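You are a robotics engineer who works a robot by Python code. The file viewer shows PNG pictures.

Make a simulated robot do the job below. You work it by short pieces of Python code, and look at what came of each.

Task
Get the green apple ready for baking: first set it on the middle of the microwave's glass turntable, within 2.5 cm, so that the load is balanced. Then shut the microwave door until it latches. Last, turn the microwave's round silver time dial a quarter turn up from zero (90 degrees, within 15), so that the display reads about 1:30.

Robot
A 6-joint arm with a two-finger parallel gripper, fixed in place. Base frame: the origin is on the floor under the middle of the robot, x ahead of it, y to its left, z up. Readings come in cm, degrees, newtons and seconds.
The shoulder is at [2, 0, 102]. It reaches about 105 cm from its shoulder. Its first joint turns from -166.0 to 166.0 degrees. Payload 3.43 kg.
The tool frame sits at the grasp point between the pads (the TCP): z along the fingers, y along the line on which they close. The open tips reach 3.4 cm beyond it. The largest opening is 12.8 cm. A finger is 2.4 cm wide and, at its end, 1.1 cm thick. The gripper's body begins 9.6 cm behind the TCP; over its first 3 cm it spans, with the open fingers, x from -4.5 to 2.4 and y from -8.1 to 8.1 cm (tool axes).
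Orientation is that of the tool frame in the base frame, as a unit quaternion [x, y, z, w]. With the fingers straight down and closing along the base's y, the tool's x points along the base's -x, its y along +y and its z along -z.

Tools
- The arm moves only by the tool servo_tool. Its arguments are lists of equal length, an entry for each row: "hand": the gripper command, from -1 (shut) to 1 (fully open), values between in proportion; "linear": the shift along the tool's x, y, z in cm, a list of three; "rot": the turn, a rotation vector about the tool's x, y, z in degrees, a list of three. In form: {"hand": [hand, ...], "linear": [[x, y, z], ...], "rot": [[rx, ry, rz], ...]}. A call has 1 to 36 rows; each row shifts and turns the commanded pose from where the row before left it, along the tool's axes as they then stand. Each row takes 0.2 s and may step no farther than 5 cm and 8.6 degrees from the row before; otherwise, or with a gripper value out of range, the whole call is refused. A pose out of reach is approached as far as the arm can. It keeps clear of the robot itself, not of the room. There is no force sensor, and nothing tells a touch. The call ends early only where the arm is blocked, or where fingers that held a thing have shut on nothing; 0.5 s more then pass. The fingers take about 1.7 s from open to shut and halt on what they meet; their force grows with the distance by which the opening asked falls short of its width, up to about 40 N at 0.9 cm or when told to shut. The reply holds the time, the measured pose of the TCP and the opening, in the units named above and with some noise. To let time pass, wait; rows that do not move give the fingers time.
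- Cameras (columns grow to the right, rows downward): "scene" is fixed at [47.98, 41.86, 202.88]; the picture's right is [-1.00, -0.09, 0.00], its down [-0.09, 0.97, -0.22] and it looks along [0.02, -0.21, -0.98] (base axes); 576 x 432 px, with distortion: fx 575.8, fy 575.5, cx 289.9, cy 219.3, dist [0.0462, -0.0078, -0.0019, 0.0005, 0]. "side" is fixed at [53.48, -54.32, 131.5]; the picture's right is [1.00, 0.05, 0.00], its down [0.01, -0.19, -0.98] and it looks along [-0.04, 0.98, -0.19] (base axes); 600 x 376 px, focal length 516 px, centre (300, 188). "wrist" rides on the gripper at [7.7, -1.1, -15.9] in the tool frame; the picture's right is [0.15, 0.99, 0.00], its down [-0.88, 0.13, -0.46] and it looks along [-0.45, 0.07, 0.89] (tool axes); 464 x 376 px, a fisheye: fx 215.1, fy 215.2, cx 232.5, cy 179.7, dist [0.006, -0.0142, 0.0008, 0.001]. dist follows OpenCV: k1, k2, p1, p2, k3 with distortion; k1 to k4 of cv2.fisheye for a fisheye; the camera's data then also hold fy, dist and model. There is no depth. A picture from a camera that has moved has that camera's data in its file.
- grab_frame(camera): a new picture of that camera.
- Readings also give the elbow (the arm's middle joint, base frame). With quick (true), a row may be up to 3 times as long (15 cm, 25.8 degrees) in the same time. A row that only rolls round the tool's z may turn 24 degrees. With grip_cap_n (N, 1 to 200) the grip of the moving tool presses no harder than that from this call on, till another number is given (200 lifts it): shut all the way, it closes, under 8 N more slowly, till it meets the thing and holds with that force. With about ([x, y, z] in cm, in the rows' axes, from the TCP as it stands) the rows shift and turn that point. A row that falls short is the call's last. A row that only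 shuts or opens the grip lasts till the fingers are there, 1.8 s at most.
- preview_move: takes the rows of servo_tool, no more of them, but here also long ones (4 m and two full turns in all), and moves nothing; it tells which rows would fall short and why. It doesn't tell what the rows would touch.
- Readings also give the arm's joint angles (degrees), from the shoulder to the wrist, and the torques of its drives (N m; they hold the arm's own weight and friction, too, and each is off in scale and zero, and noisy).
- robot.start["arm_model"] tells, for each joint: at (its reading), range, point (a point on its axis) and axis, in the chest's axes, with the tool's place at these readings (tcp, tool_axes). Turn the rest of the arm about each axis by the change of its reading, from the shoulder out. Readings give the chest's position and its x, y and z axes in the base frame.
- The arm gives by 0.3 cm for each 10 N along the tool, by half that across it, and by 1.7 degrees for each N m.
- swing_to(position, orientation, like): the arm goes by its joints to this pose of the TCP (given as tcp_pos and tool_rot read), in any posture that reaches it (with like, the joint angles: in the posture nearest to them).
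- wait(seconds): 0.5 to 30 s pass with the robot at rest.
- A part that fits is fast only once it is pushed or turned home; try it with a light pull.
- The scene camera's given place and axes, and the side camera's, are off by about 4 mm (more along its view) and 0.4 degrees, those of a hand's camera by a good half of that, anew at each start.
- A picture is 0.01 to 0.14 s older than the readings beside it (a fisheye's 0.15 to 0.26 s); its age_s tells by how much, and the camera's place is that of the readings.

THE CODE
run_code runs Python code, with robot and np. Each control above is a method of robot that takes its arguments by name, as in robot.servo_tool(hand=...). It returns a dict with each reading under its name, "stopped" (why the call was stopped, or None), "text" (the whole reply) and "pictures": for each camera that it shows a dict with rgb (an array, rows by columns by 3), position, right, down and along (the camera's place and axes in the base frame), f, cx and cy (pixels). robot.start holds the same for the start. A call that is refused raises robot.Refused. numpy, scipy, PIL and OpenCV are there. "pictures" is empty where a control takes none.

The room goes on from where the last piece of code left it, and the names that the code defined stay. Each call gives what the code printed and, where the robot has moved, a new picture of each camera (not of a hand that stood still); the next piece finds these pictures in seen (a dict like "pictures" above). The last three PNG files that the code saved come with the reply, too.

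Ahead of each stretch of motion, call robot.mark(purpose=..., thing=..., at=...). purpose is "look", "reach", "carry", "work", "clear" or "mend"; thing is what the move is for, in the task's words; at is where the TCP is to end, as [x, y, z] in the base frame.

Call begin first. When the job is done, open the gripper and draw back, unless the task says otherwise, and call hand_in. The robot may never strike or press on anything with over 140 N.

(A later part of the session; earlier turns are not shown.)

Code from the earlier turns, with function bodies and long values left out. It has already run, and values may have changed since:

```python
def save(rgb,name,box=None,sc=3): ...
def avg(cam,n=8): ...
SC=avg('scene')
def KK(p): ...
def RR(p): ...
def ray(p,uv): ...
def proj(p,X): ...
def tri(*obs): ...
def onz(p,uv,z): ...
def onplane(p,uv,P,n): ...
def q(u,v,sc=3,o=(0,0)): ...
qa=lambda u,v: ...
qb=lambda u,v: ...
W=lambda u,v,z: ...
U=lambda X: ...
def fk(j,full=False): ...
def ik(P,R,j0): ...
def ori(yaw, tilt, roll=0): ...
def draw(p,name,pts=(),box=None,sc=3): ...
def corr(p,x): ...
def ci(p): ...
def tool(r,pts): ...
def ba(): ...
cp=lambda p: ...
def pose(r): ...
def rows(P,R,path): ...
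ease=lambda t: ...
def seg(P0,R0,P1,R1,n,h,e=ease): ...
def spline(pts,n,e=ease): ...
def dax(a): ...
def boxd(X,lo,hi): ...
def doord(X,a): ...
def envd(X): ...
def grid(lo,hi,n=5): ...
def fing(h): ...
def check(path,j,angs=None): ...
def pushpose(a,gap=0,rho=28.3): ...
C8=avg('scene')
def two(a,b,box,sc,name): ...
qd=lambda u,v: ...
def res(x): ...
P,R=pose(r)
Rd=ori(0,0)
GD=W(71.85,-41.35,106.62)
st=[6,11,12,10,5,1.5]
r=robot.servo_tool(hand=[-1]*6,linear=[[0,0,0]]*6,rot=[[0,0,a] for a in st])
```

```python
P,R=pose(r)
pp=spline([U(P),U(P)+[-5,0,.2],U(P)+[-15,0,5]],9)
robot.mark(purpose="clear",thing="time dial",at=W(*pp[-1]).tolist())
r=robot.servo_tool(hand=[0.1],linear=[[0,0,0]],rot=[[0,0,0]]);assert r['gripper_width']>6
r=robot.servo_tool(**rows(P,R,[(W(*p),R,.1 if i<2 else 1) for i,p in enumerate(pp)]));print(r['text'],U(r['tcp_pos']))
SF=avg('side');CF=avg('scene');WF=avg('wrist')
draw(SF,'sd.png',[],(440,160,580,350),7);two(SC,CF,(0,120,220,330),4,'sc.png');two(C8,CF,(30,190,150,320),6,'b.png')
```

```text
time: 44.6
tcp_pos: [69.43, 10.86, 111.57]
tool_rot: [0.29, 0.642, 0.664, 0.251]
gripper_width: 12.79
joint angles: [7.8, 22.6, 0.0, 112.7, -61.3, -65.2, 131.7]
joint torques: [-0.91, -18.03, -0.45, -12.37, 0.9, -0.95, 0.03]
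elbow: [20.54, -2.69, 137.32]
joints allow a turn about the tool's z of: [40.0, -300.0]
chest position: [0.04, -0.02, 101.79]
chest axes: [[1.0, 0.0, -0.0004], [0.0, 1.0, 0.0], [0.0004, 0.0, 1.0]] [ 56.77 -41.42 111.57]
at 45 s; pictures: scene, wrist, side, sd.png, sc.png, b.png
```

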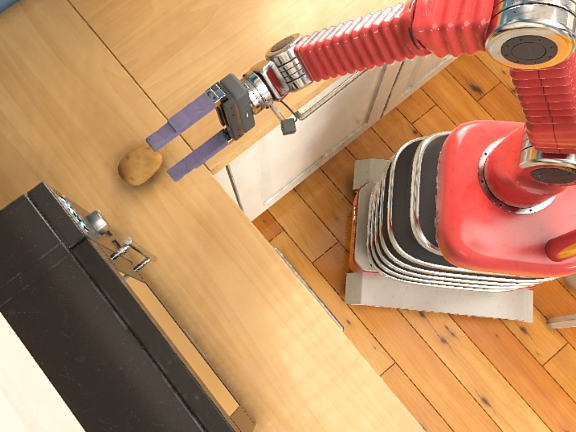

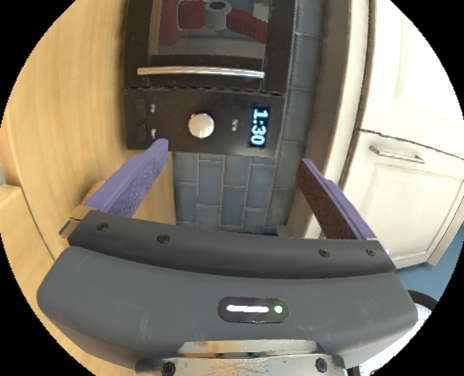

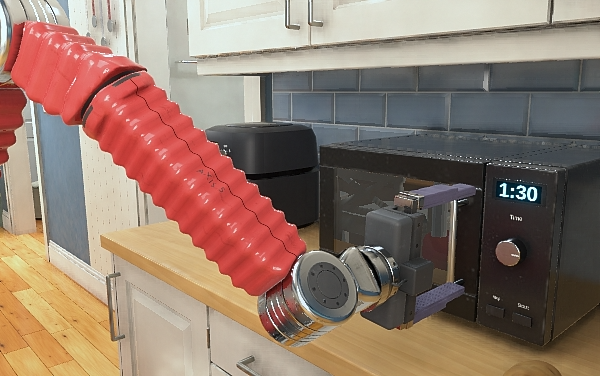

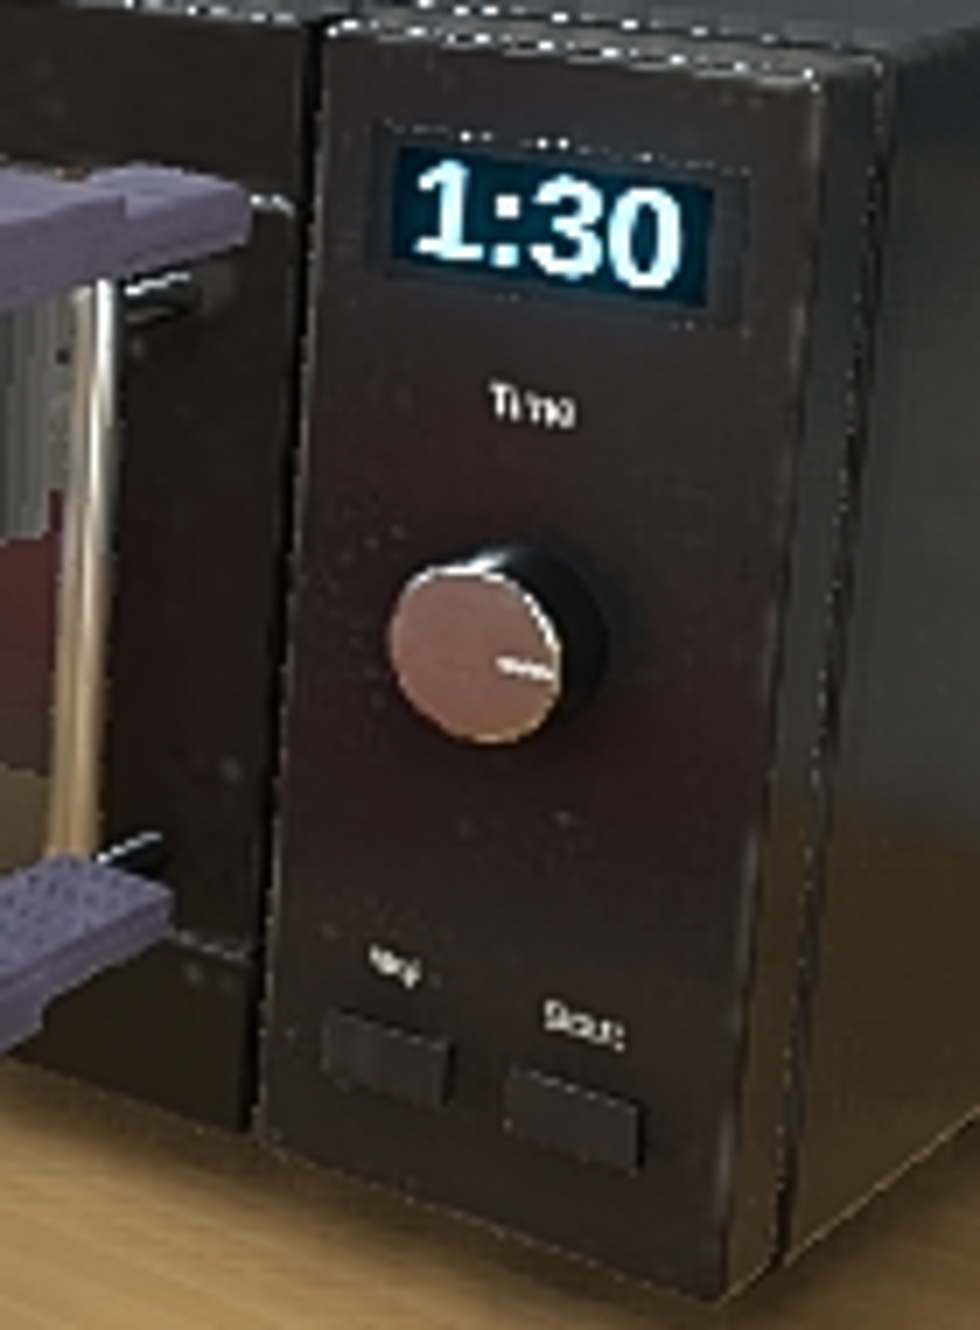

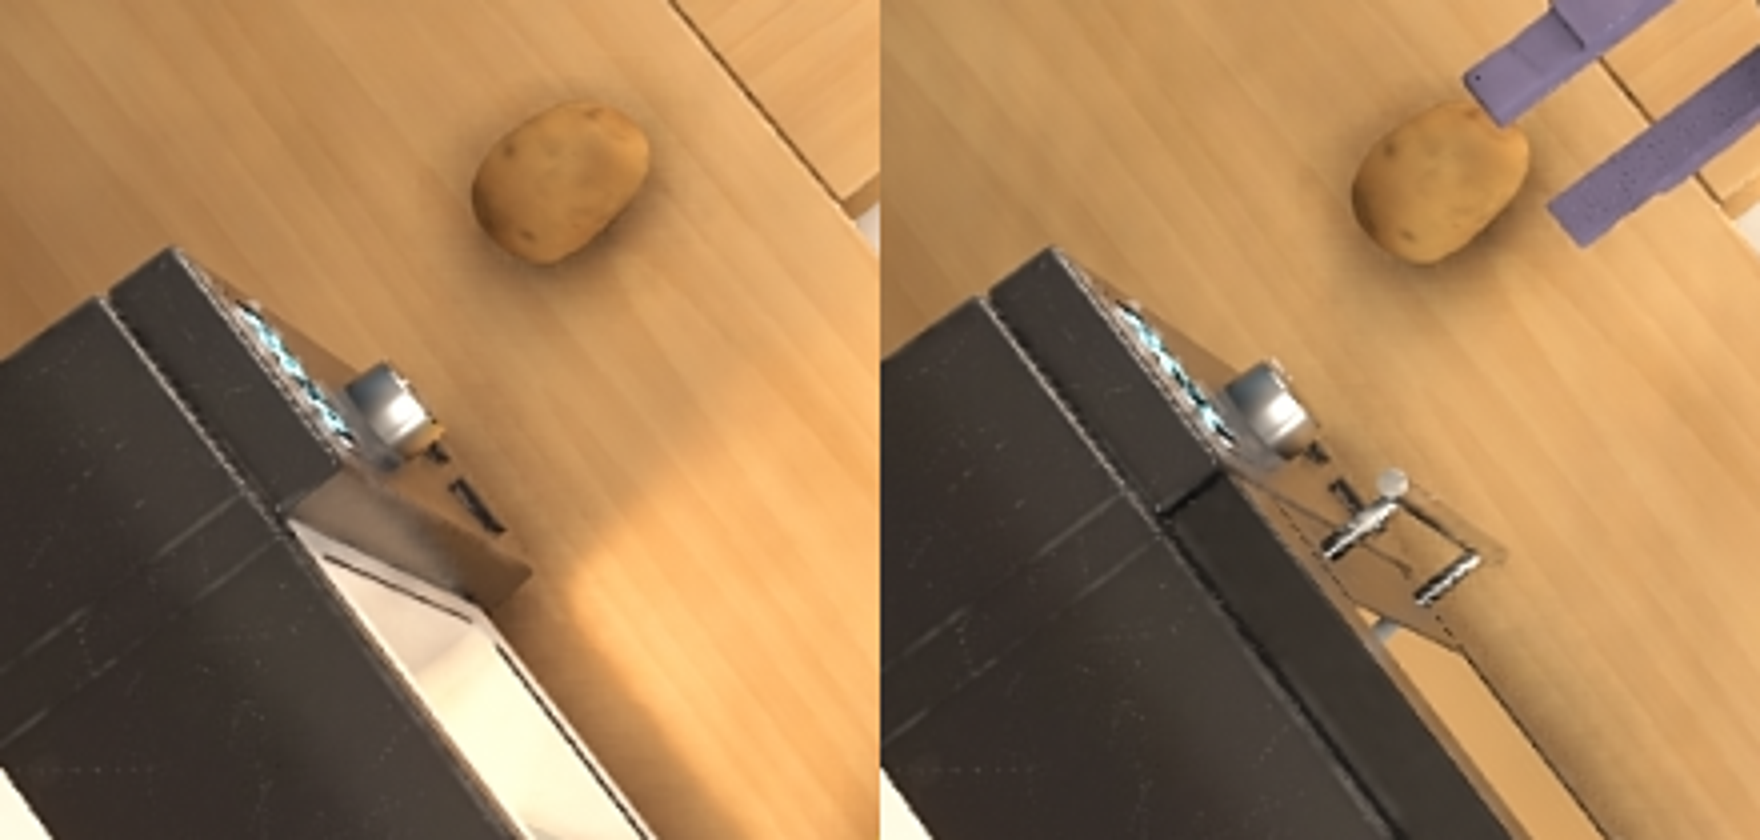

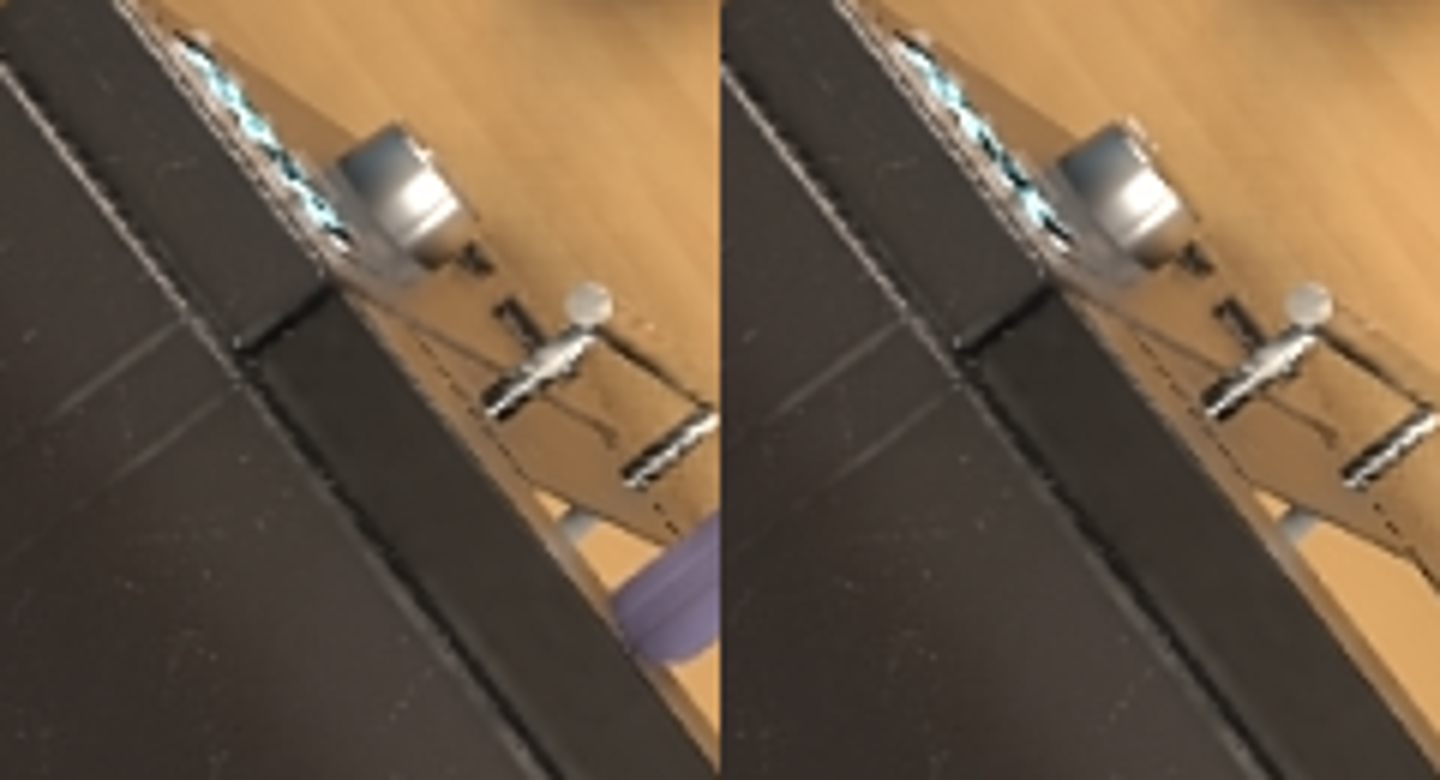

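Request:
hand_in()

```text
Handed in.
```

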